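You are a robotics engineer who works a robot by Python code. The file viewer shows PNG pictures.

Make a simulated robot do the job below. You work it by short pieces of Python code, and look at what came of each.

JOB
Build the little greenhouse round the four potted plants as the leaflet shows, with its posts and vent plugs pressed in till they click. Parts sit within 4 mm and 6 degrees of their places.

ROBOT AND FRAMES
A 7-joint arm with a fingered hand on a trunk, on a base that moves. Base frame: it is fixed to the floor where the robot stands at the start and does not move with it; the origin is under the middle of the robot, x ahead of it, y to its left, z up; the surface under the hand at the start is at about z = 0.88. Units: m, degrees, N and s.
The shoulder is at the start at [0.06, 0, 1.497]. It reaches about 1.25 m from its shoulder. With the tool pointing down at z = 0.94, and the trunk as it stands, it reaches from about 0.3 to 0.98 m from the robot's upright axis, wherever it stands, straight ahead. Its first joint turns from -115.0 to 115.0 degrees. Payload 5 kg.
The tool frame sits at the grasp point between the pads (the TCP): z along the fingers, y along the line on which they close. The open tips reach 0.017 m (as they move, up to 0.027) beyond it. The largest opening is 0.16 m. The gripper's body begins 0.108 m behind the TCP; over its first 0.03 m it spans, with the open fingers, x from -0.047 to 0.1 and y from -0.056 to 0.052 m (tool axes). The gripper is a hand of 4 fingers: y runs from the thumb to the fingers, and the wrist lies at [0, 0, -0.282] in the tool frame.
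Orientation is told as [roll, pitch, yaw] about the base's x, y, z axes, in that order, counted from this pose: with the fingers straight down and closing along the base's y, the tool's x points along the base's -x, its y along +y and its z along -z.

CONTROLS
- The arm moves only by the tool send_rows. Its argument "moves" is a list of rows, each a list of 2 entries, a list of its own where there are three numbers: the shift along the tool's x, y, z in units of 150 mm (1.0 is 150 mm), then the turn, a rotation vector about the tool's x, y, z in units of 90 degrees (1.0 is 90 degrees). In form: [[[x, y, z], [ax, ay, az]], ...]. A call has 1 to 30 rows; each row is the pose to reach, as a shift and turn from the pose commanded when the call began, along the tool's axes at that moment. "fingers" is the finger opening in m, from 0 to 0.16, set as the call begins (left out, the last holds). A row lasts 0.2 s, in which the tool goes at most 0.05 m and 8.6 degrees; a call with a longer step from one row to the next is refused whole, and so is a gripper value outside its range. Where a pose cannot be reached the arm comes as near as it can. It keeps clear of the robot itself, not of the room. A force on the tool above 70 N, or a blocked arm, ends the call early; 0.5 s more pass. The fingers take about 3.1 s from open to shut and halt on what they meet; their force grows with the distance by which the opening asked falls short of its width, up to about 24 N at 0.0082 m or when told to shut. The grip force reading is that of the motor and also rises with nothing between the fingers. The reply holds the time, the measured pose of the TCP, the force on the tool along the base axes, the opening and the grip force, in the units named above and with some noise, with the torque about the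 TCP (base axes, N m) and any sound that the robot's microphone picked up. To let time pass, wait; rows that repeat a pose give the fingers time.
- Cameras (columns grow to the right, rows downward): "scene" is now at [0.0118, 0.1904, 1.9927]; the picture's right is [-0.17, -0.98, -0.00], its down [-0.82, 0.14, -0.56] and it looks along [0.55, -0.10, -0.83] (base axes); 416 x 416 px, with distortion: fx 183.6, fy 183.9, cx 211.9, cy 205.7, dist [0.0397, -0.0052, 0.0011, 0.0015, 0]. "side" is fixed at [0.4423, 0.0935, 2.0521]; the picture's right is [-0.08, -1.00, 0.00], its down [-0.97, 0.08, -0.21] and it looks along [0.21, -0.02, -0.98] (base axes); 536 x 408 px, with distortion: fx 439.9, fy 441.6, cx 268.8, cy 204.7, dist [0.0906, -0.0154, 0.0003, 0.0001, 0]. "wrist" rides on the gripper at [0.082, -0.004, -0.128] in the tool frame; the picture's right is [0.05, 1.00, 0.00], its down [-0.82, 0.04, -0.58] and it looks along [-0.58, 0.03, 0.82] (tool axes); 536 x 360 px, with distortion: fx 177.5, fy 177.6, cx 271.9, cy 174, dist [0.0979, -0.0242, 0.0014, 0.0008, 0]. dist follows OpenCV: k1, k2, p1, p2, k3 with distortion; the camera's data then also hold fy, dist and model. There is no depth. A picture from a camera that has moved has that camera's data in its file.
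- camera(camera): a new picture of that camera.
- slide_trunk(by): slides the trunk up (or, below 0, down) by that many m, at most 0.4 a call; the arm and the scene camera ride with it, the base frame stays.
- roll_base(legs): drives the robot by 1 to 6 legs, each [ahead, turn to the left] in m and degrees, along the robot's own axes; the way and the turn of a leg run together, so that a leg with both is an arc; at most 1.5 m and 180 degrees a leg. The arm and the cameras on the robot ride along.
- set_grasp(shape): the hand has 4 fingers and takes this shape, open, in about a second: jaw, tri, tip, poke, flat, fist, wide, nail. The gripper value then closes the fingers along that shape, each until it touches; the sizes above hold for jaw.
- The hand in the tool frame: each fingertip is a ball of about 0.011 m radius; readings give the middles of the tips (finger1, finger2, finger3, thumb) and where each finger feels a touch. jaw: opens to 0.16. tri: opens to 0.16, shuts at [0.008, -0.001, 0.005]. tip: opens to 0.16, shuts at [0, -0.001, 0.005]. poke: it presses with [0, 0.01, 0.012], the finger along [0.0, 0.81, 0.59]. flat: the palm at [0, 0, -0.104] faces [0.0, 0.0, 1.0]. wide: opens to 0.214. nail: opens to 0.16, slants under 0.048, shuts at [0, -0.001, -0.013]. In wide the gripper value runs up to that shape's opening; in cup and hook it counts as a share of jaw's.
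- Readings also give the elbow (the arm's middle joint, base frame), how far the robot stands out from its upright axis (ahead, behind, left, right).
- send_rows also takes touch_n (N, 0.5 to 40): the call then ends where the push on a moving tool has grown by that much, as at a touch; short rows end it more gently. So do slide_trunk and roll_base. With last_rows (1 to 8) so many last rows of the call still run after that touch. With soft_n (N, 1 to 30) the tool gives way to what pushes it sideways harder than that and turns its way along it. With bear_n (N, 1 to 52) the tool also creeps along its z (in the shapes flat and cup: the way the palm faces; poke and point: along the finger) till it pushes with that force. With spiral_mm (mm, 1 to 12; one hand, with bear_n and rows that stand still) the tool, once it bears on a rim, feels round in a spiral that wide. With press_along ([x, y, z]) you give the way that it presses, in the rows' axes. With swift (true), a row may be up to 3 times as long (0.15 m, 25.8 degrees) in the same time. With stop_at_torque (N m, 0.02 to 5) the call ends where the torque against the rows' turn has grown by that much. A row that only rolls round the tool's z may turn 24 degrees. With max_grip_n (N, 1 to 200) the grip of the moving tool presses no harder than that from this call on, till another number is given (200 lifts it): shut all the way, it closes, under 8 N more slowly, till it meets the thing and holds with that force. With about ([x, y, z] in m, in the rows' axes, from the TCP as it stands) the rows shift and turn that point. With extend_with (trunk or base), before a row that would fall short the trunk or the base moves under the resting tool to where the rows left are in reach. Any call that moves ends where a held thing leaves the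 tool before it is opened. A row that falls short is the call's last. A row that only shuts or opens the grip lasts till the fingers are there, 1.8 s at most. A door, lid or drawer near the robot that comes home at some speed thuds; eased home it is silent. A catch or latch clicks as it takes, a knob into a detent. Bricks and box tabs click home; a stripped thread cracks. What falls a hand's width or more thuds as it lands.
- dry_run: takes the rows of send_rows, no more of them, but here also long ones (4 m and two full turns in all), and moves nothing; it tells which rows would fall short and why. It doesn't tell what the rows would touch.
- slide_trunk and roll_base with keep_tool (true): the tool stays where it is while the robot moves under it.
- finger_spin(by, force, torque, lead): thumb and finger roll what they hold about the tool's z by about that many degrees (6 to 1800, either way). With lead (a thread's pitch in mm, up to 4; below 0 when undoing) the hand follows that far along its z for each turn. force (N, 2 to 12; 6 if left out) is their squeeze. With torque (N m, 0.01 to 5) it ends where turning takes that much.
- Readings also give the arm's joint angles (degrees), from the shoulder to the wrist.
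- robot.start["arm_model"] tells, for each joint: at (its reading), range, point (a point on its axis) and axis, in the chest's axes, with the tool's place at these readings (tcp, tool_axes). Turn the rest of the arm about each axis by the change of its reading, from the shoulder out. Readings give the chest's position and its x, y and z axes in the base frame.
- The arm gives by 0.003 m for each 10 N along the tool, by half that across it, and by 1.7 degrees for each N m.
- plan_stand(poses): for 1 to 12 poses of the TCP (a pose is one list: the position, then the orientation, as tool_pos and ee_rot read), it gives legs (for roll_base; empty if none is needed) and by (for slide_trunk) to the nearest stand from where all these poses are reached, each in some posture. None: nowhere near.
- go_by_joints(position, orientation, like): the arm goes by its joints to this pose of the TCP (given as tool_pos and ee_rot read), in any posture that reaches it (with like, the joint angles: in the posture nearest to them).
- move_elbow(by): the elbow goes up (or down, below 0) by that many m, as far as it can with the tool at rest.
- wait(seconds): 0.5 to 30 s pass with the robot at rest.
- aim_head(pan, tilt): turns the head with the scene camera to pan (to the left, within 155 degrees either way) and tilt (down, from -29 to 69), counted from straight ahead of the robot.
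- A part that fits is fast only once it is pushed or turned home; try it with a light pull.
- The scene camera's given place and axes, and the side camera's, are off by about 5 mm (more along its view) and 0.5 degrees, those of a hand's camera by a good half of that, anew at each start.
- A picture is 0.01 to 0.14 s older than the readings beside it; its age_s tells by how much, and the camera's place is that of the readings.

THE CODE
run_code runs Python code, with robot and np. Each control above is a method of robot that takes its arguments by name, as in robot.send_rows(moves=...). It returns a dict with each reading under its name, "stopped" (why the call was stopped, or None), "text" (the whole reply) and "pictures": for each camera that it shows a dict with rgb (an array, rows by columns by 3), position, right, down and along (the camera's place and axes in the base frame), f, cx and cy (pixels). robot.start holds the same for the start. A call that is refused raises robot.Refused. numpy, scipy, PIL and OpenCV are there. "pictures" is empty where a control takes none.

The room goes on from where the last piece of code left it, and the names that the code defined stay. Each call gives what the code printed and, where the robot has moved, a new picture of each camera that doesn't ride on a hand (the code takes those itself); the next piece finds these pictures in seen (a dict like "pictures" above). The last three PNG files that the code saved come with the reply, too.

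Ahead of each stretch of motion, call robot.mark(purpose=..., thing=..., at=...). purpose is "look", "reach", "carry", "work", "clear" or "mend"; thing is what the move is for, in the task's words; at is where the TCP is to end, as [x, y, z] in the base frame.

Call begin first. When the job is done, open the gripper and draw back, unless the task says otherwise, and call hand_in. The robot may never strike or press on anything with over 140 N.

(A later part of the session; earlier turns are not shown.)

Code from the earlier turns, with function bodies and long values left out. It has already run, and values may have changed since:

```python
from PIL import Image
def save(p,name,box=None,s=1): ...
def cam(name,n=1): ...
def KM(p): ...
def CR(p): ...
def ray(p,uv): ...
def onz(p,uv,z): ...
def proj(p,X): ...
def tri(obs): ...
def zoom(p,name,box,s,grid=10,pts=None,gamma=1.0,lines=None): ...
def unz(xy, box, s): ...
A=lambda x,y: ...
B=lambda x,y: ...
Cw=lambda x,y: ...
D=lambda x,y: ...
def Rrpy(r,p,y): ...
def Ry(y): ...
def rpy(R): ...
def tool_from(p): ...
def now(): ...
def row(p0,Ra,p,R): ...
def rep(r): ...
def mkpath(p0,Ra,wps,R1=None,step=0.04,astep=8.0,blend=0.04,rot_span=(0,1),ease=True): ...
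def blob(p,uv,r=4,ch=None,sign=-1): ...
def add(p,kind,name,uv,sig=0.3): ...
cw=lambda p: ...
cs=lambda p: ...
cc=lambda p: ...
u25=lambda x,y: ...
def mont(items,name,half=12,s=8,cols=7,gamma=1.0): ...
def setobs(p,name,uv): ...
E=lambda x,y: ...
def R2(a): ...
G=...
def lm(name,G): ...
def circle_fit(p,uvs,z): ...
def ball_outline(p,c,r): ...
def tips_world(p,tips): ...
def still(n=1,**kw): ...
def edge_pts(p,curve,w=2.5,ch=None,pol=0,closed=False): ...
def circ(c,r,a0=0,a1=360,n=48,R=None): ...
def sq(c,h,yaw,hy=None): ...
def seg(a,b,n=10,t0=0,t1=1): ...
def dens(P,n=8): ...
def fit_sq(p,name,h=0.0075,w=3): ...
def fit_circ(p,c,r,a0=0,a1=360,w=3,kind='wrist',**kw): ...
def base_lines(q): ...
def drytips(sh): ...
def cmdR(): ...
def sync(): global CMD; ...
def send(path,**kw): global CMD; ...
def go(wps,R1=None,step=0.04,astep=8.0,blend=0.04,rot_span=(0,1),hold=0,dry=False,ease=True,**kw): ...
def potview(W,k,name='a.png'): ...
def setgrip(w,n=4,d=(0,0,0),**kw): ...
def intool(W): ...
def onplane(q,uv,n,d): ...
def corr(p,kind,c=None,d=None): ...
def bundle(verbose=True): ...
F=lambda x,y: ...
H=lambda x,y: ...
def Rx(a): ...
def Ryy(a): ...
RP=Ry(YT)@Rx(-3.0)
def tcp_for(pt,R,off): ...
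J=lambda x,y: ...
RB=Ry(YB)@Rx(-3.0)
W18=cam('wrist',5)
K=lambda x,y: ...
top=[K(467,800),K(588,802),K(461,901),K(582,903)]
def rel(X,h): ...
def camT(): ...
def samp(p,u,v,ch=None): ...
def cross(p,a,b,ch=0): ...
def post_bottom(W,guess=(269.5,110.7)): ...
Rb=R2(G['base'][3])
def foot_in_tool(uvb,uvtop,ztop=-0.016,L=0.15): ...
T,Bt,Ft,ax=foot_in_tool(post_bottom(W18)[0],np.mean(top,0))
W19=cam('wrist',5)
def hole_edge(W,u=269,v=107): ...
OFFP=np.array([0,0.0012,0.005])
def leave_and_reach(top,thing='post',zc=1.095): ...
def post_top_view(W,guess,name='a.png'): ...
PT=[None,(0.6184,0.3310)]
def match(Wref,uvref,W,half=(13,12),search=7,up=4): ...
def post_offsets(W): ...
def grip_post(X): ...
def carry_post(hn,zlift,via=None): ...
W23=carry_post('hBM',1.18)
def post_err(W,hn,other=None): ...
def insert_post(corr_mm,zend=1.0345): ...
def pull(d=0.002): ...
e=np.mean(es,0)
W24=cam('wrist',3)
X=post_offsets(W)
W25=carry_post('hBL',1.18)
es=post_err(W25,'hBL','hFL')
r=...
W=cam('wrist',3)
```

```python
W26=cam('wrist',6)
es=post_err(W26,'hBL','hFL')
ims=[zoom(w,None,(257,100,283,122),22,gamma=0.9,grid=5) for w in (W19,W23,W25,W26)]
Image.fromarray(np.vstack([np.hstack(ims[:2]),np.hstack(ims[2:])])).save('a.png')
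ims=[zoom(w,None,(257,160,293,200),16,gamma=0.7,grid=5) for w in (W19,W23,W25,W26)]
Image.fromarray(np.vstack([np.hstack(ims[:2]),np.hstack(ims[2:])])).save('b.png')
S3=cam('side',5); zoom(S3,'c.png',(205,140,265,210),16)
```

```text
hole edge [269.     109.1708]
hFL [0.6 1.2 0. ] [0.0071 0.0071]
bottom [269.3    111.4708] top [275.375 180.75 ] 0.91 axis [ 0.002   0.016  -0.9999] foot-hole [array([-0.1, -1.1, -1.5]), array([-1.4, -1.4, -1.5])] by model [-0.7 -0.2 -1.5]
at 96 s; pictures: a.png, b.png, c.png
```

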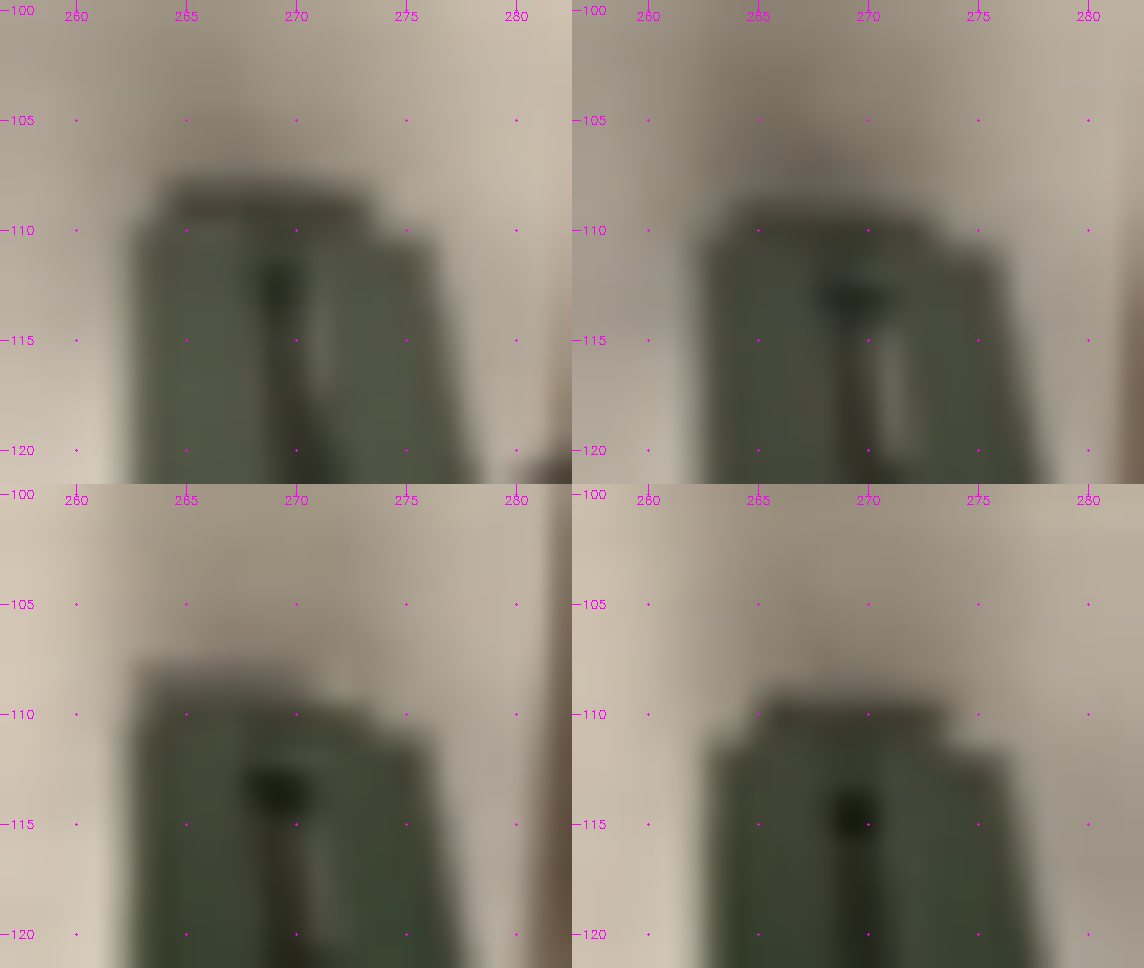

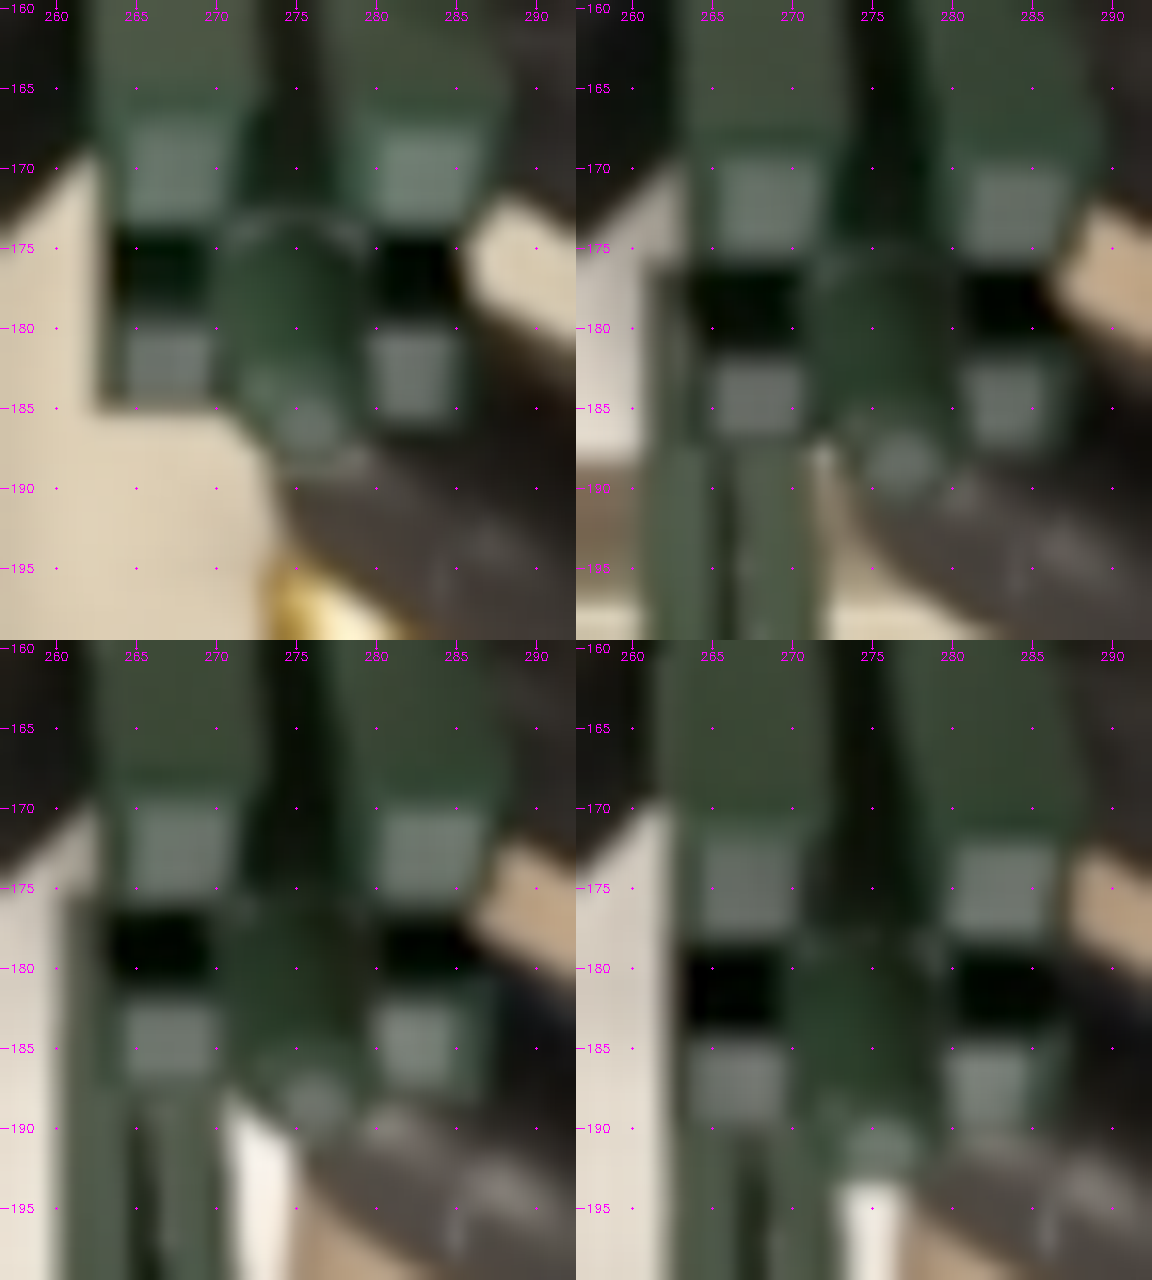

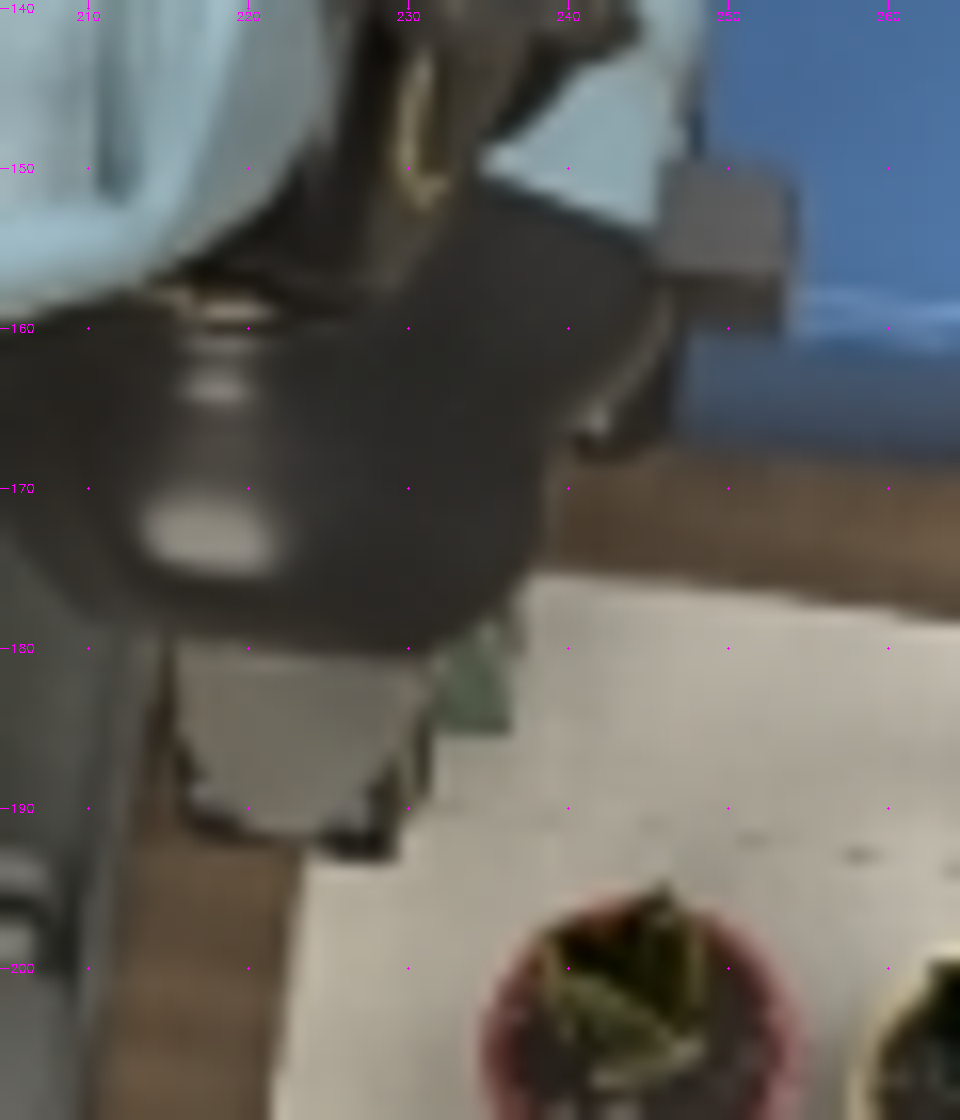

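```python
p=CMD[0].copy()
r=go([(p[0]+0.0004,p[1]-0.0003,1.0305)],RB,step=0.003,ease=False,touch_n=7)
if 'snap' in str(r.get('heard')): r=pull(0.0033)
W=cam('wrist',3); print(post_bottom(W)); zoom(W,'a.png',(230,90,320,200),8,gamma=0.8)
```

```text
stopped: None | t=98.4 tool_pos=[0.7529, 0.1613, 1.032] ee_rot=[3.1, 0.0, -102.1] ft_force=[0.7, 0.4, 1.5] moment=[-0.01, -0.09, 0.04] grip_width=0.012 grasp_force=7.6
    touch : [None, [0.0002, 0.0119, 0.0073], None, [0.0001, -0.0081, 0.0053]]
    joints allow a turn about the tool's z of : [200.0, -260.0]
    heard : snap
   at [0.7513 0.1618 1.0297] [   3.06    0.04 -102.08] err mm [-1.4  0.8 -0.8] joints [-30.9, 57.5, -18.6, 108.9, 49.3, 18.4, -14.4]
stopped: None | t=99.6 tool_pos=[0.7523, 0.1637, 1.0334] ee_rot=[3.1, 0.0, -102.1] ft_force=[0.9, -1.1, -3.2] moment=[0.04, -0.01, 0.02] grip_width=0.0111 grasp_force=3.6
    mean force : [0.82, -0.47, -2.36]
    touch : [None, [-0.0002, 0.0118, 0.0062], None, [0.0008, -0.0073, 0.0049]]
    joints allow a turn about the tool's z of : [200.0, -260.0]
   at [0.753  0.1617 1.0313] [   3.12    0.01 -102.09] err mm [ 0.3  0.7 -2.5] joints [-31.1, 57.4, -18.7, 108.9, 49.2, 18.6, -14.2]
(array([269.85  , 111.7625]), np.float64(14.349999999999966), (np.float64(111.59583333333333), np.float64(111.92916666666666)))
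at 100 s; pictures: scene, side, a.png
```

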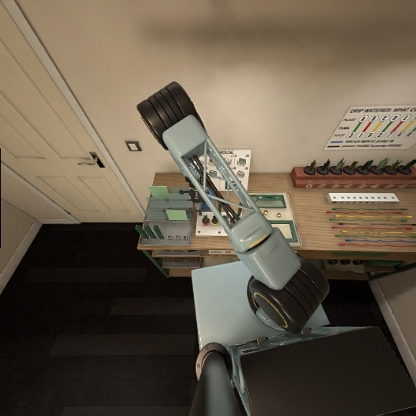

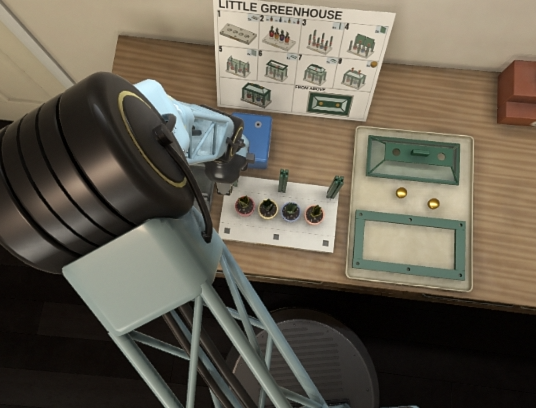

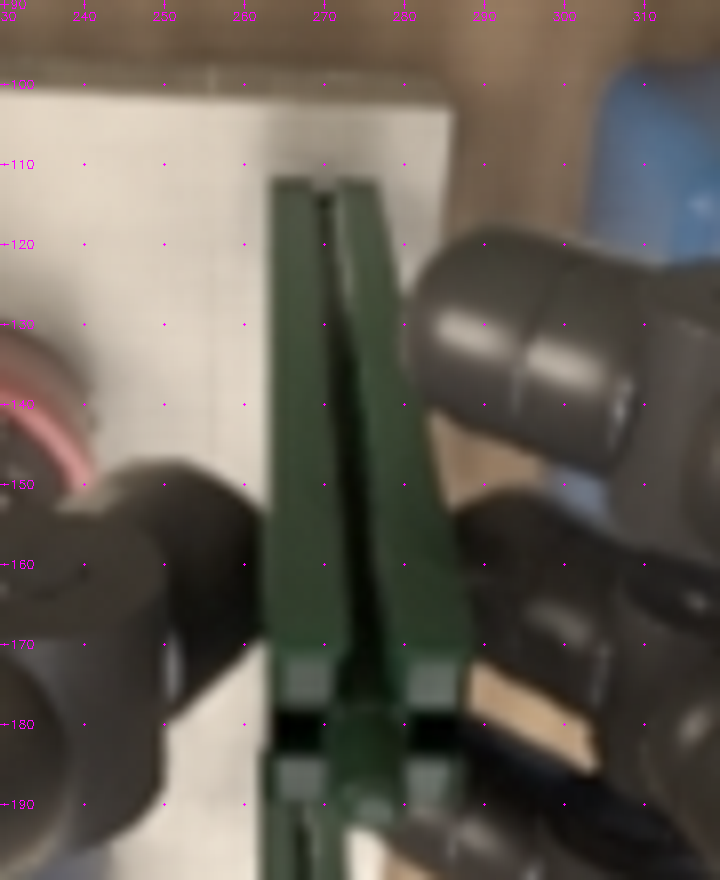

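```python
def grip_post(X):
    t=tcp_for((X[0],X[1],1.030),RP,OFFP); d=t-CMD[0]; print('corr mm',d*1e3)
    assert np.linalg.norm(d)<0.005
    p=CMD[0].copy(); dd=d*0.7
    r=send([(p+dd*f+[0,0,dz],RP) for f,dz in ((0.6,0),(1,0.0002),(1,0.0005),(1,0.0008))],fingers=0.010); print(r['fingertips'])
    assert r.get('touch') and r['touch'][1] and r['touch'][3]
    return r
PT[3]=np.array([0.6375,0.4299])
r=leave_and_reach(PT[3])
W=cam('wrist',4); post_top_view(W,PT[3],'a.png')
X=post_offsets(W); PT.append(X[1][:2])
grip_post(X[0])
W27=carry_post('hFR',1.095)
es=post_err(W27,'hFR')
zoom(W27,'b.png',(255,98,290,128),25,gamma=1.0,grid=5); zoom(W27,'c.png',(200,0,410,200),5,gamma=0.8)
```

```text
stopped: None | t=101.5 tool_pos=[0.7537, 0.1628, 1.034] ee_rot=[3.1, 0.0, -102.1] ft_force=[1.1, -0.1, 0.1] moment=[0.0, -0.01, 0.03] grip_width=0.0427 grasp_force=0.0
    joints allow a turn about the tool's z of : [200.0, -260.0]
   at [0.7536 0.1623 1.0335] [   3.04    0.04 -101.95] err mm [ 0.9  1.3 -0.8] joints [-31.1, 57.4, -18.8, 108.8, 49.1, 18.8, -14.1]
   tips [[0.03, 0.032, 0.0057], [-0.001, 0.0316, 0.0058], [-0.0309, 0.0315, 0.0064], [0.0004, -0.0334, 0.0038]]
stopped: None | t=104.4 tool_pos=[0.6346, 0.4309, 1.034] ee_rot=[2.9, 0.2, -101.1] ft_force=[-0.3, 0.6, 0.3] moment=[0.04, -0.01, 0.01] grip_width=0.0426 grasp_force=0.0
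    joints allow a turn about the tool's z of : [170.0, -280.0]
   at [0.6355 0.4302 1.0332] [   2.91    0.37 -101.11] err mm [-0.6  0.  -1.7] joints [-62.3, 60.2, -24.8, 104.2, 50.8, 24.8, 13.0]
top px [276.1429 179.25  ] 0.9835936 next [280.6429 114.3571] 0.96127397 world [0.6388 0.4281 1.0525] [0.6479 0.4788 1.0525]
corr mm [ 1.2986 -1.8107  0.    ]
stopped: None | t=106.3 tool_pos=[0.6372, 0.4288, 1.0351] ee_rot=[2.9, 0.3, -101.1] ft_force=[-0.2, 0.0, 0.2] moment=[0.01, -0.01, 0.0] grip_width=0.0135 grasp_force=15.4
    touch : [None, [-0.0001, 0.014, 0.006], None, [0.0003, -0.0056, 0.0035]]
    joints allow a turn about the tool's z of : [170.0, -280.0]
   at [0.6369 0.4292 1.0348] [   2.85    0.18 -101.05] err mm [-0.1  0.3 -1. ] joints [-62.2, 60.1, -24.9, 104.3, 50.7, 24.8, 13.0]
[[0.0298, 0.0079, 0.0033], [-0.0004, 0.0215, 0.0065], [-0.0297, 0.0078, 0.0031], [-0.0003, -0.0159, 0.0024]]
stopped: None | t=110.8 tool_pos=[0.5726, -0.0664, 1.0583] ee_rot=[3.0, 0.0, -101.8] ft_force=[0.3, 0.5, -0.3] moment=[-0.02, 0.0, 0.0] grip_width=0.0119 grasp_force=5.5
    touch : [None, [-0.0002, 0.0112, 0.0069], None, [-0.0001, -0.0087, 0.0048]]
    joints allow a turn about the tool's z of : [270.0, -270.0]
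   at [ 0.5733 -0.0662  1.0582] [   2.87   -0.   -101.89] err mm [ 0.5 -0.2 -0.5] joints [14.9, 47.6, 6.0, 136.8, 31.6, -8.4, -30.4]
hole edge [268.3    107.7958]
bottom [269.875  109.7625] top [275.125 177.75 ] 0.98 axis [ 0.0063  0.0107 -0.9999] foot-hole [array([1.6, 1. , 4.5])] by model [1.3 1.2 4.5]
at 111 s; pictures: scene, side, a.png, b.png, c.png
```

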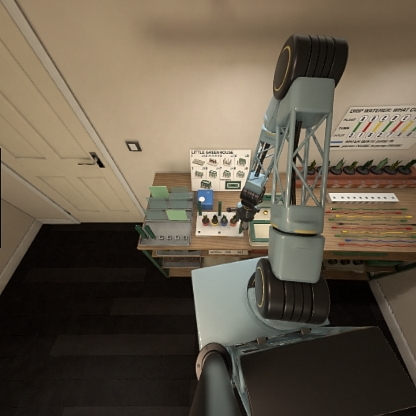

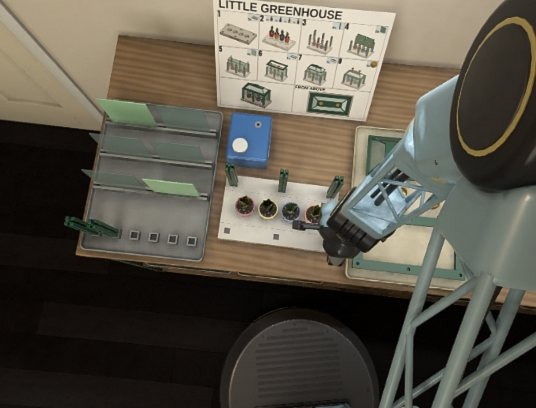

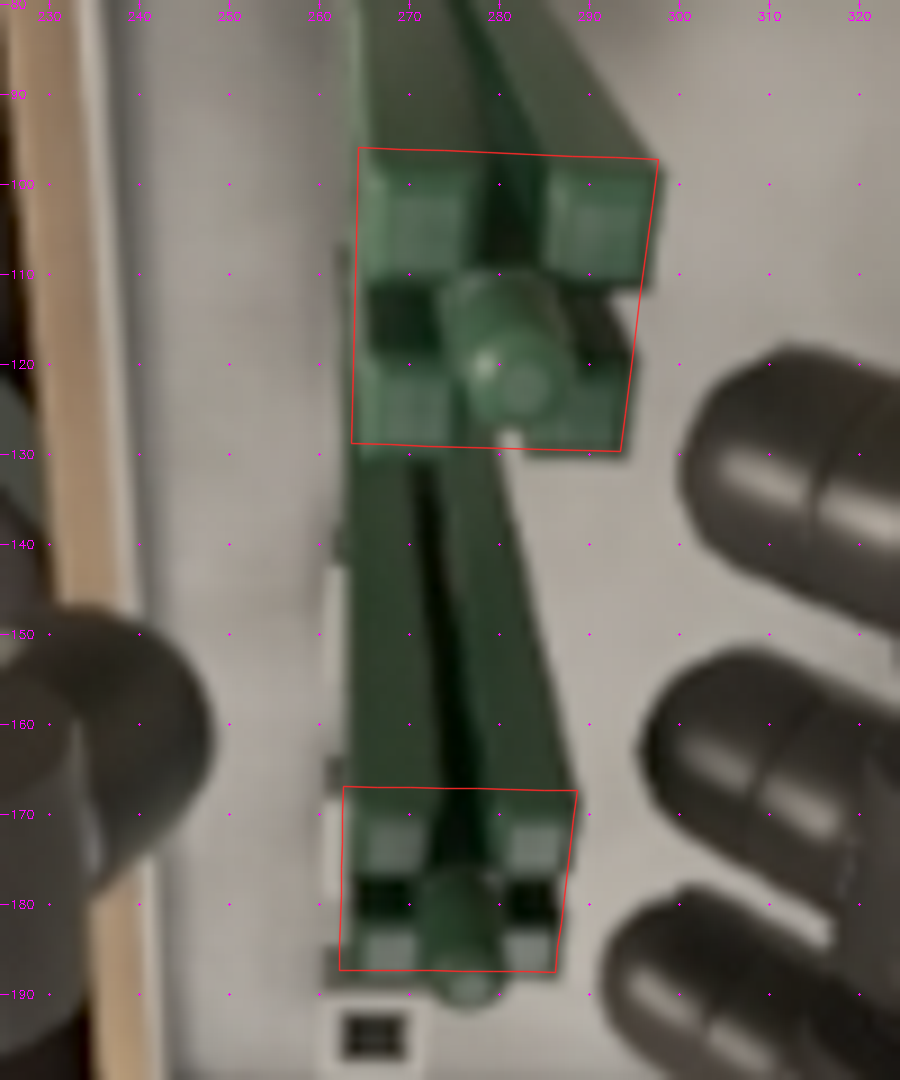

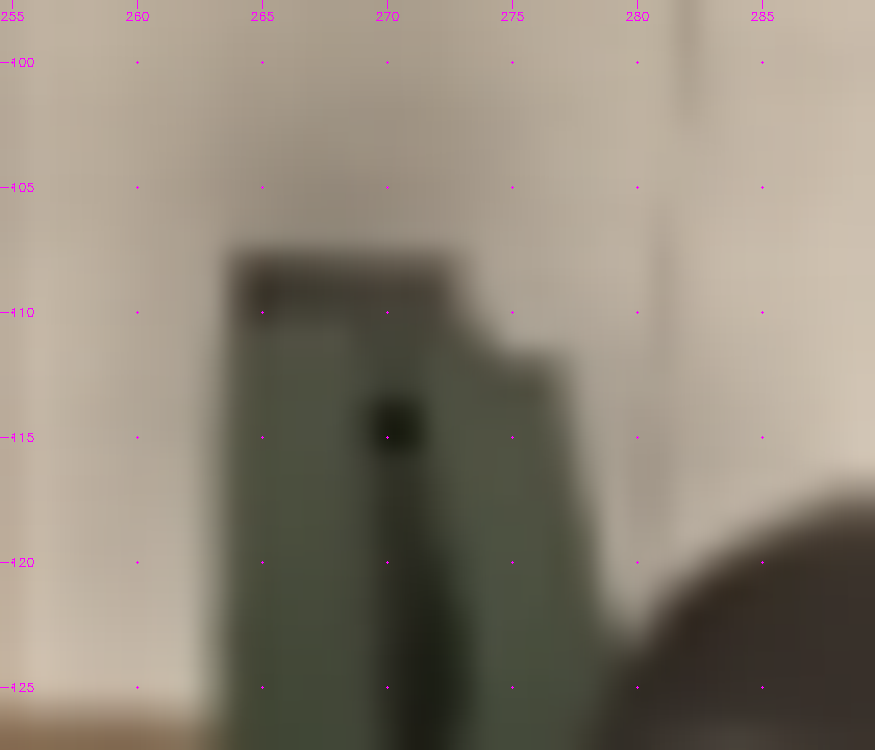

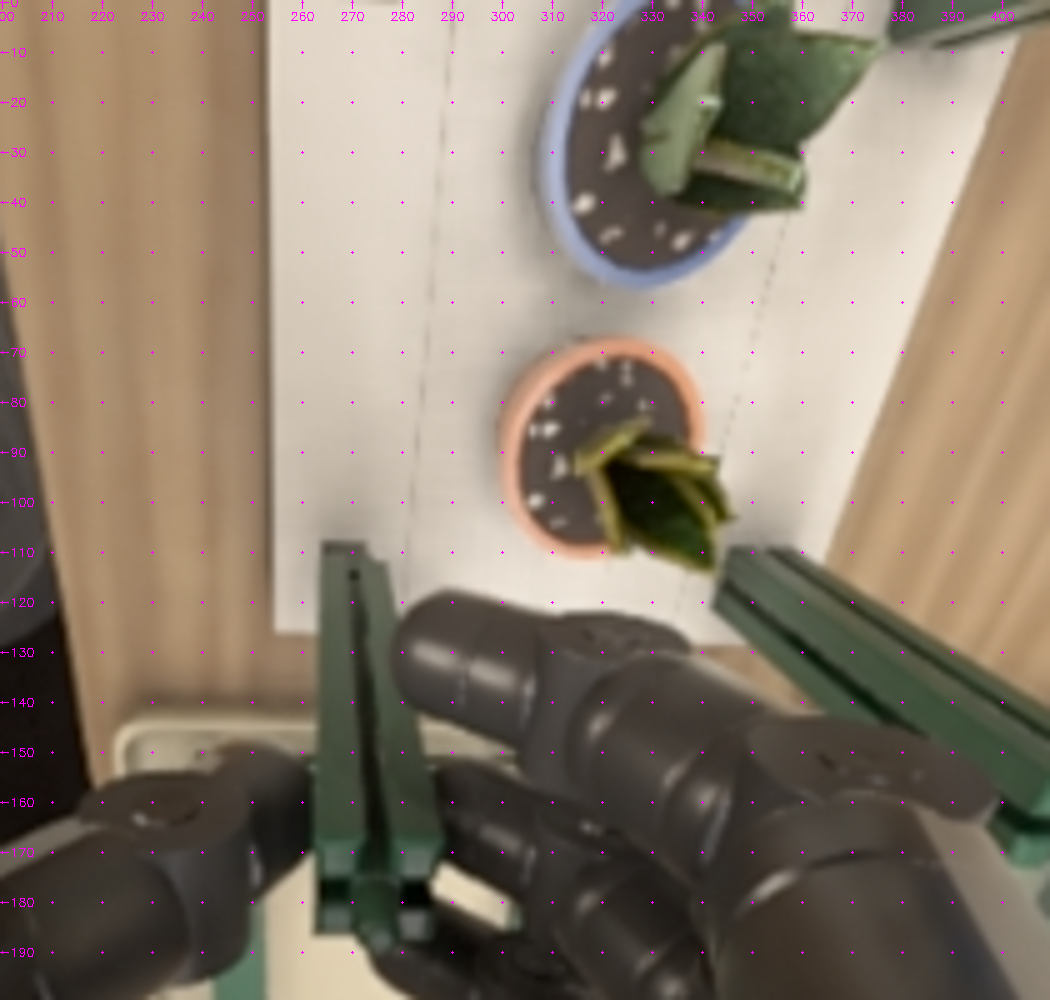

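```python
def post_err2(W,hn,uvb,he):
    h=lm(hn,G); q=cw(W); tp,R=tool_from(W)
    uvt,s=match(W18,np.mean(top,0),W,(11,8),5)
    T,Bt,F_,ax=foot_in_tool(uvb,uvt,ztop=-0.017); Fw=tp+R@F_
    Xh=onz(q,he,h[2])-Rb@[0,0.0073,0]
    e=rel(Fw,Xh); print('foot-hole',e,'by model',rel(Fw,h)); return e
post_err2(W19,'hBR',(269.15,110.45),(268.4,107.8)); post_err2(W23,'hBM',(268.95,110.55),(268.2,108.8)); post_err2(W25,'hBL',(268.95,110.4),(266.8,108.0)); post_err2(W26,'hBL',(269.3,111.5),(269.2,109.2))
e=post_err2(W27,'hFR',(269.9,111.3),(268.25,107.7))
```

```text
foot-hole [ 0.4 -0.8  4.4] by model [-0.4 -0.7  4.4]
foot-hole [0.2 0.5 3.3] by model [-1.1  0.5  3.3]
foot-hole [2.3 0.4 6. ] by model [2.7 0.5 6. ]
foot-hole [-0.5 -1.2 -0.5] by model [-0.8  0.  -0.5]
foot-hole [ 1.8 -1.7  5.6] by model [ 1.4 -0.9  5.6]
at 111 s; pictures: none, as the robot has not moved
```

```python
def insert_post(corr_mm,zend=1.0345):
    robot.mark(purpose='work',thing='post',at=[CMD[0][0],CMD[0][1],1.037])
    p=CMD[0]+Rb@[corr_mm[0]*1e-3,corr_mm[1]*1e-3,0]
    zs=[p[2]-0.0005,p[2]-0.002,p[2]-0.0035,p[2]-0.005,p[2]-0.007]; zs+=list(np.linspace(zs[-1],zend,6)[1:])
    return send([((p[0],p[1],z),RB) for z in zs],touch_n=7)
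r=insert_post((-1.7,1.1),1.035)
if 'snap' in str(r.get('heard')): r=pull(0.0035)
W=cam('wrist',3); print(post_bottom(W)); zoom(W,'a.png',(230,90,320,200),8,gamma=0.8)
```

```text
stopped: None | t=113.1 tool_pos=[0.5724, -0.0643, 1.0373] ee_rot=[3.0, 0.1, -101.8] ft_force=[-0.5, -0.3, 2.8] moment=[-0.02, -0.01, 0.01] grip_width=0.0124 grasp_force=6.4
    touch : [None, [-0.0002, 0.0113, 0.0064], None, [-0.0001, -0.0081, 0.0044]]
    joints allow a turn about the tool's z of : [270.0, -280.0]
   at [ 0.5731 -0.0651  1.0361] [   2.96    0.15 -101.78] err mm [ 1.7 -0.6  1.1] joints [16.7, 51.2, 8.0, 135.7, 33.1, -11.4, -32.7]
(array([269.65  , 111.7833]), np.float64(14.300000000000011), (np.float64(111.59583333333333), np.float64(111.97083333333333)))
at 113 s; pictures: scene, side, a.png
```

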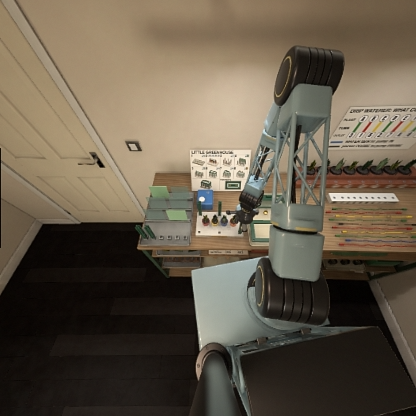

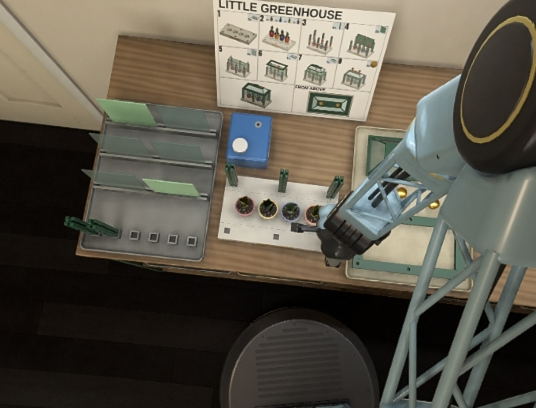

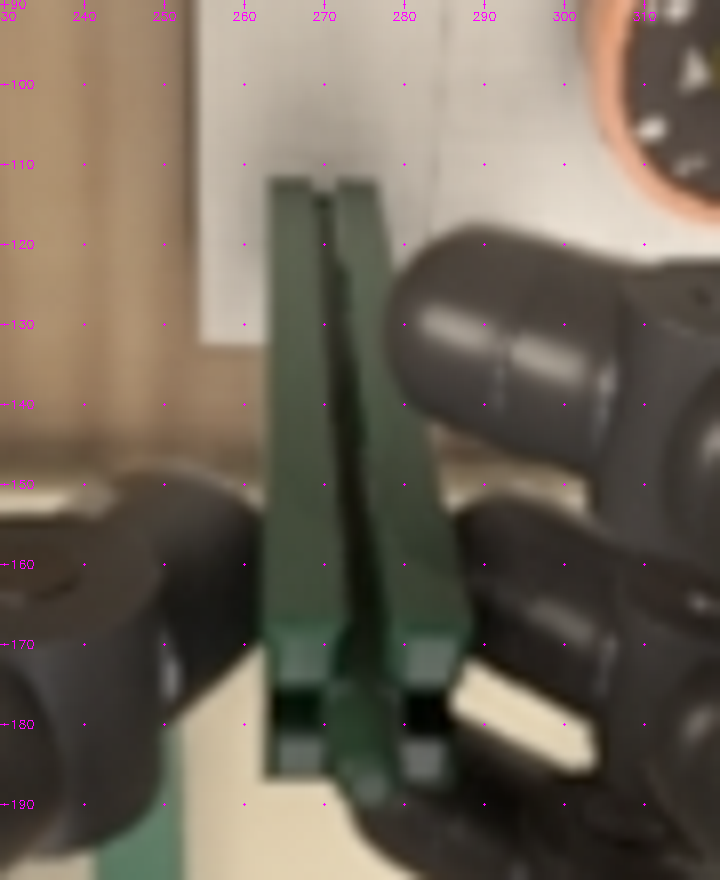

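```python
p=CMD[0].copy()
r=go([p+[0,0,-0.002]],RB,step=0.001,ease=False,touch_n=7)
if 'snap' in str(r.get('heard')): r=pull(0.0035)
```

```text
stopped: None | t=113.8 tool_pos=[0.5719, -0.0652, 1.0351] ee_rot=[3.0, 0.2, -101.8] ft_force=[0.8, -1.8, 2.1] moment=[0.01, 0.01, 0.01] grip_width=0.0125 grasp_force=6.8
    touch : [None, [0.0002, 0.0116, 0.0073], None, [0.0004, -0.0078, 0.0036]]
    joints allow a turn about the tool's z of : [270.0, -280.0]
    heard : snap
   at [ 0.5718 -0.0649  1.0354] [   2.9     0.04 -101.82] err mm [ 0.4 -0.4  2.4] joints [16.9, 51.3, 8.1, 135.8, 32.9, -11.6, -32.6]
stopped: None | t=114.7 tool_pos=[0.5724, -0.065, 1.0367] ee_rot=[2.9, 0.1, -101.8] ft_force=[2.6, -1.2, -2.6] moment=[-0.02, 0.01, -0.01] grip_width=0.0113 grasp_force=4.9
    mean force : [2.07, -1.03, -2.82]
    touch : [None, [-0.0005, 0.0119, 0.0079], None, [0.0001, -0.008, 0.0047]]
    joints allow a turn about the tool's z of : [270.0, -280.0]
   at [ 0.5718 -0.0658  1.0359] [   2.89    0.   -101.81] err mm [ 0.4 -1.3 -0.6] joints [16.8, 51.1, 8.0, 135.9, 33.0, -11.4, -32.7]
at 115 s; pictures: scene, side
```

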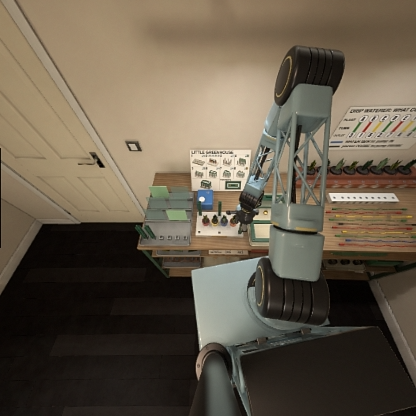

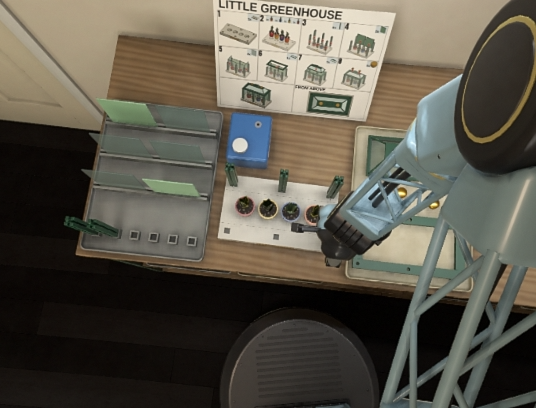

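```python
PT[4]=np.array([0.6472,0.4790])
r=leave_and_reach(PT[4])
W=cam('wrist',4); post_top_view(W,PT[4],'a.png')
X=post_offsets(W); PT.append(X[1][:2])
grip_post(X[0])
W28=carry_post('hFM',1.095)
es=post_err(W28,'hFM')
zoom(W28,'b.png',(255,98,290,128),25,gamma=1.0,grid=5)
```

```text
stopped: None | t=116.6 tool_pos=[0.571, -0.0643, 1.0377] ee_rot=[2.9, 0.1, -101.8] ft_force=[0.6, -0.3, -0.4] moment=[-0.03, -0.01, -0.02] grip_width=0.0402 grasp_force=0.1
    joints allow a turn about the tool's z of : [270.0, -280.0]
   at [ 0.5708 -0.0647  1.0382] [   2.91    0.16 -101.83] err mm [-0.6 -0.1  1.2] joints [16.7, 50.8, 8.0, 136.0, 33.0, -11.2, -32.7]
   tips [[0.0301, 0.0311, 0.0063], [-0.0003, 0.0322, 0.0064], [-0.0296, 0.0314, 0.0078], [0.0004, -0.0343, 0.0045]]
stopped: None | t=120.6 tool_pos=[0.6453, 0.4763, 1.036] ee_rot=[3.1, -0.1, -101.1] ft_force=[0.1, -0.7, -0.7] moment=[0.0, 0.0, -0.01] grip_width=0.0403 grasp_force=0.0
    joints allow a turn about the tool's z of : [170.0, -280.0]
   at [0.6456 0.4755 1.0342] [   3.2    -0.2  -101.08] err mm [-0.1 -3.8 -0.7] joints [-61.7, 61.2, -22.0, 97.9, 38.7, 26.6, 26.6]
top px [274.6429 175.    ] 0.98053354 next [278.8929 109.1071] 0.947217 world [0.6478 0.4816 1.0525] [0.6568 0.5312 1.0525]
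corr mm [0.6382 2.5822 0.    ]
stopped: None | t=121.8 tool_pos=[0.6458, 0.4794, 1.035] ee_rot=[3.1, -0.1, -101.1] ft_force=[0.8, -0.7, 0.0] moment=[0.01, -0.06, -0.01] grip_width=0.0148 grasp_force=15.5
    touch : [None, [-0.0005, 0.013, 0.0058], None, [0.0001, -0.0068, 0.0044]]
    joints allow a turn about the tool's z of : [160.0, -280.0]
   at [0.6458 0.481  1.0338] [   3.21   -0.14 -101.13] err mm [-0.4 -0.  -1.9] joints [-62.0, 61.5, -22.2, 97.2, 38.6, 27.0, 27.1]
[[0.0296, 0.0131, 0.0049], [0.0001, 0.0215, 0.0065], [-0.0293, 0.0126, 0.0038], [-0.0002, -0.0175, 0.0033]]
stopped: None | t=125.8 tool_pos=[0.6009, 0.0615, 1.059] ee_rot=[3.0, 0.1, -101.9] ft_force=[-0.3, -0.6, -0.3] moment=[0.0, 0.04, 0.01] grip_width=0.0117 grasp_force=5.7
    touch : [None, [0.0004, 0.0125, 0.0062], None, [0.0001, -0.0073, 0.0048]]
    joints allow a turn about the tool's z of : [250.0, -280.0]
   at [0.5999 0.062  1.0585] [   2.95    0.08 -102.04] err mm [ 0.5  0.7 -0.2] joints [-6.7, 47.7, 1.9, 133.5, 30.5, -4.6, -10.5]
hole edge [268.075  108.7333]
bottom [269.6    110.2417] top [275.125 178.   ] 0.96 axis [ 0.0052  0.0092 -0.9999] foot-hole [array([1.5, 1.7, 4.8])] by model [0.9 1.6 4.8]
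at 126 s; pictures: scene, side, a.png, b.png
```

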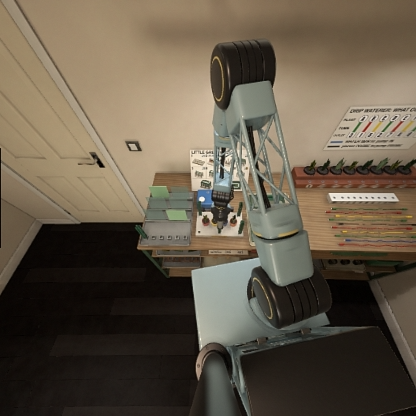

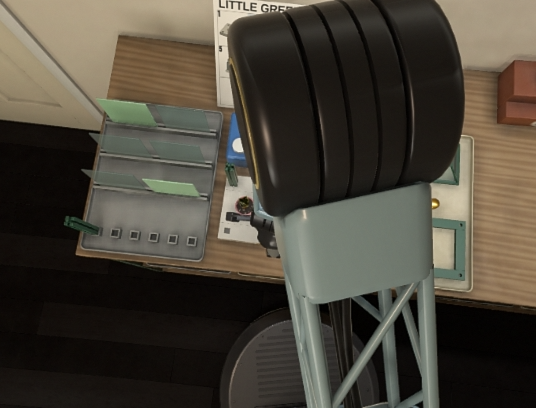

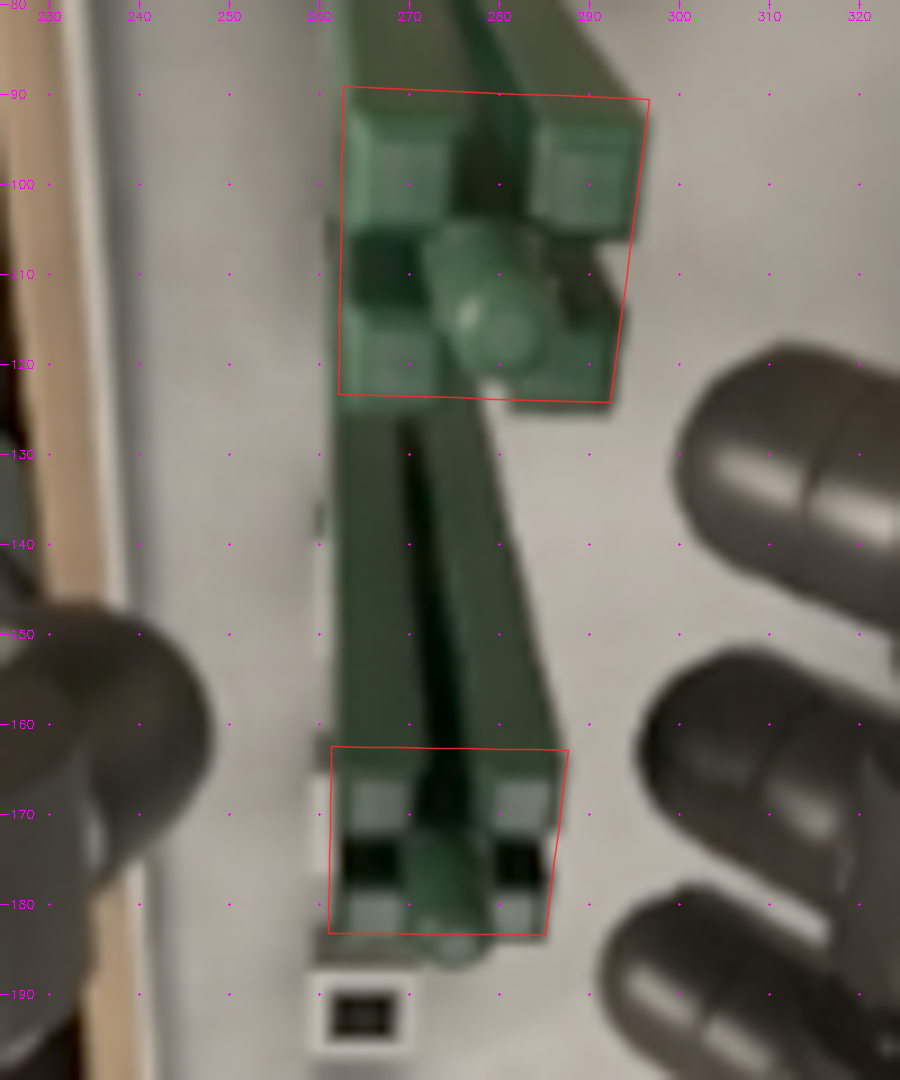

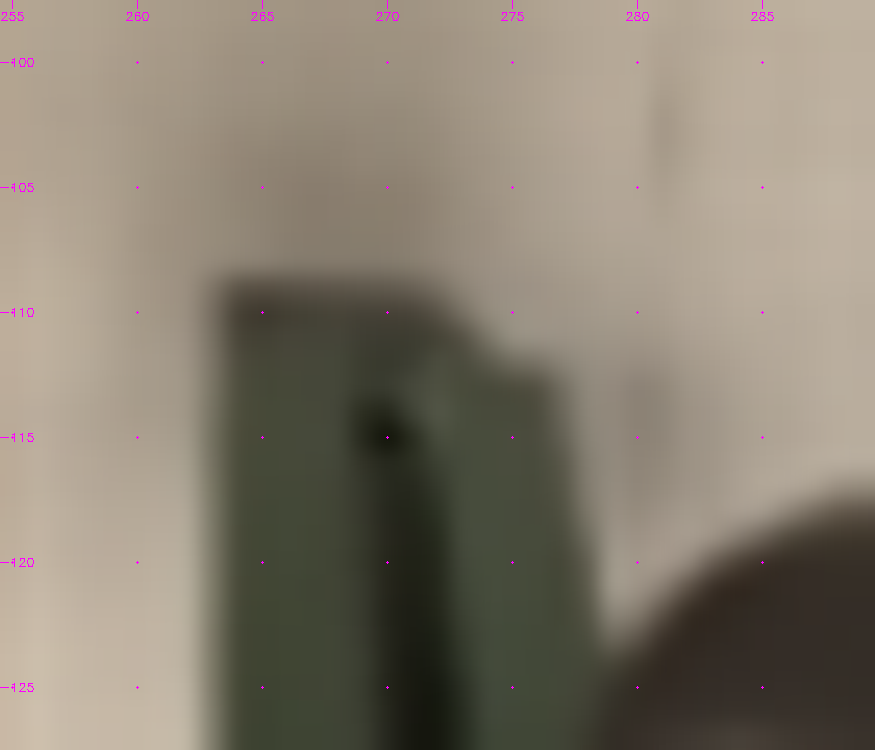

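```python
e=post_err2(W28,'hFM',(269.6,111.55),(267.75,108.75))
r=insert_post((-e[0]-0.0,-e[1]-0.4),1.0325)
if 'snap' in str(r.get('heard')): r=pull(0.0038)
W=cam('wrist',3); print(post_bottom(W)); zoom(W,'a.png',(230,90,320,200),8,gamma=0.8)
```

```text
foot-hole [ 2.  -0.4  5.8] by model [ 0.9 -0.2  5.8]
stopped: stopped in row 10: the force on the tool changed by as much as was asked; the commanded pose now lies on the row's line, as far along as the tool got | t=128.6 tool_pos=[0.5984, 0.0616, 1.0354] ee_rot=[3.1, 0.1, -102.0] ft_force=[1.7, 0.5, 0.5] moment=[0.0, 0.0, 0.02] grip_width=0.0113 grasp_force=5.0
    touch : [None, [-0.0001, 0.012, 0.0065], None, [0.0004, -0.0085, 0.0042]]
    joints allow a turn about the tool's z of : [250.0, -290.0]
    heard : snap
    stopped in row 10 : the force on the tool changed by as much as was asked; the commanded pose now lies on the row's line, as far along as the tool got
   sync cmd [0.5975 0.062  1.0348] [   3.01    0.   -101.82]  meas-cmd mm [ 2.3 -0.9  0.4] [ 0.04  0.03 -0.22]
   at [0.5998 0.0611 1.0352] [   3.05    0.03 -102.04] err mm [ 2.3 -0.9  0.4] joints [-5.2, 50.8, 3.4, 132.5, 29.7, -7.2, -10.3]
stopped: None | t=129.6 tool_pos=[0.5976, 0.0618, 1.0376] ee_rot=[3.1, 0.1, -101.9] ft_force=[1.9, 0.6, -2.6] moment=[0.0, 0.03, 0.02] grip_width=0.0113 grasp_force=3.6
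    mean force : [1.87, -0.81, -3.37]
    touch : [None, [0.0001, 0.0131, 0.007], None, [-0.0007, -0.0072, 0.005]]
    joints allow a turn about the tool's z of : [250.0, -280.0]
   at [0.5996 0.0614 1.0377] [   3.01   -0.   -101.94] err mm [ 2.1 -0.6 -0.9] joints [-5.4, 50.5, 3.3, 132.7, 29.8, -7.0, -10.2]
(array([269.9 , 110.95]), np.float64(14.199999999999989), (np.float64(110.7625), np.float64(111.1375)))
at 130 s; pictures: scene, side, a.png
```

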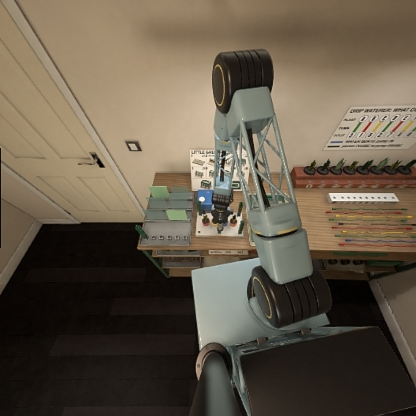

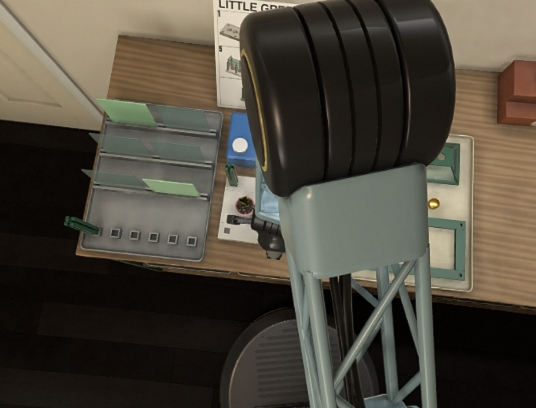

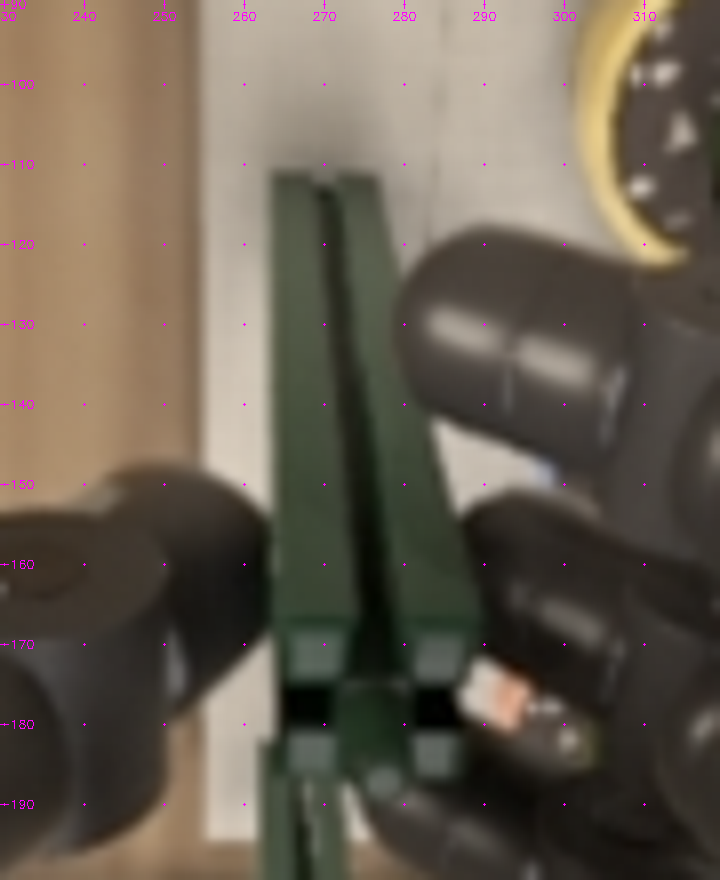

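```python
PT[5]=np.array([0.6564,0.5285])
r=leave_and_reach(PT[5])
W=cam('wrist',4); WL=W; post_top_view(W,PT[5],'a.png')
X=post_offsets(W)
grip_post(X[0])
Ft0=Ft+np.array([-0.0005,0.0008,0])
W29=carry_post('hFL',1.095)
es=post_err(W29,'hFL')
zoom(W29,'b.png',(255,98,290,128),25,gamma=1.0,grid=5); save(WL,'c.png',None,2.5)
```

```text
stopped: None | t=131.4 tool_pos=[0.5972, 0.0627, 1.0396] ee_rot=[3.1, 0.1, -101.9] ft_force=[-0.2, -0.1, 0.4] moment=[-0.04, -0.01, -0.02] grip_width=0.0406 grasp_force=0.1
    joints allow a turn about the tool's z of : [250.0, -280.0]
   at [0.599  0.0626 1.0382] [   2.97    0.18 -101.97] err mm [ 1.5  0.6 -0.9] joints [-5.5, 50.4, 3.2, 132.8, 29.8, -6.9, -10.2]
   tips [[0.0299, 0.0311, 0.0073], [0.0001, 0.0321, 0.0072], [-0.0299, 0.0315, 0.0066], [0.0006, -0.0342, 0.005]]
stopped: None | t=134.8 tool_pos=[0.655, 0.5285, 1.0379] ee_rot=[2.7, 0.1, -100.9] ft_force=[-1.0, -0.5, -1.0] moment=[0.0, 0.0, 0.01] grip_width=0.0406 grasp_force=0.0
    joints allow a turn about the tool's z of : [160.0, -280.0]
   at [0.6542 0.5284 1.0356] [   2.8     0.13 -101.07] err mm [-0.7 -0.4  0.7] joints [-61.8, 63.4, -20.5, 90.1, 32.2, 30.7, 35.4]
top px [274.3929 177.75  ] 0.97450584 next [281.6429 111.3571] 0.033886537 world [0.6565 0.5284 1.0525] [0.6676 0.5791 1.0525]
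corr mm [ 0.0962 -0.0741  0.    ]
stopped: None | t=137.0 tool_pos=[0.6554, 0.5299, 1.0362] ee_rot=[2.9, 0.0, -101.1] ft_force=[0.3, -0.9, 1.0] moment=[0.01, 0.0, 0.0] grip_width=0.0119 grasp_force=5.8
    touch : [None, [0.0002, 0.0114, 0.0054], None, [-0.0001, -0.0063, 0.0055]]
    joints allow a turn about the tool's z of : [160.0, -280.0]
   at [0.6552 0.5288 1.0357] [   2.85    0.11 -101.1 ] err mm [ 0.2  0.1 -0. ] joints [-61.9, 63.5, -20.5, 90.1, 32.2, 30.6, 35.5]
[[0.0298, 0.0122, 0.0043], [0.0007, 0.021, 0.0068], [-0.0306, 0.0139, 0.0049], [-0.0008, -0.0177, 0.0045]]
stopped: None | t=140.5 tool_pos=[0.6265, 0.1894, 1.0583] ee_rot=[2.8, -0.1, -102.1] ft_force=[0.7, -0.9, -0.9] moment=[-0.01, 0.01, 0.0] grip_width=0.0118 grasp_force=5.4
    touch : [None, [0.0, 0.0118, 0.0074], None, [0.0002, -0.0078, 0.0055]]
    joints allow a turn about the tool's z of : [210.0, -280.0]
   at [0.6274 0.1888 1.056 ] [   2.76    0.   -101.97] err mm [ 1.9 -0.5 -2.7] joints [-27.2, 49.0, -5.0, 125.4, 30.7, 4.1, 5.5]
hole edge [267.225  108.6083]
bottom [266.775 110.075] top [276.625 177.   ] 0.91 axis [-0.0331  0.0009 -0.9995] foot-hole [array([-1.8,  0.8,  2.1])] by model [-3.4  0.9  2.1]
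at 141 s; pictures: scene, side, a.png, b.png, c.png
```

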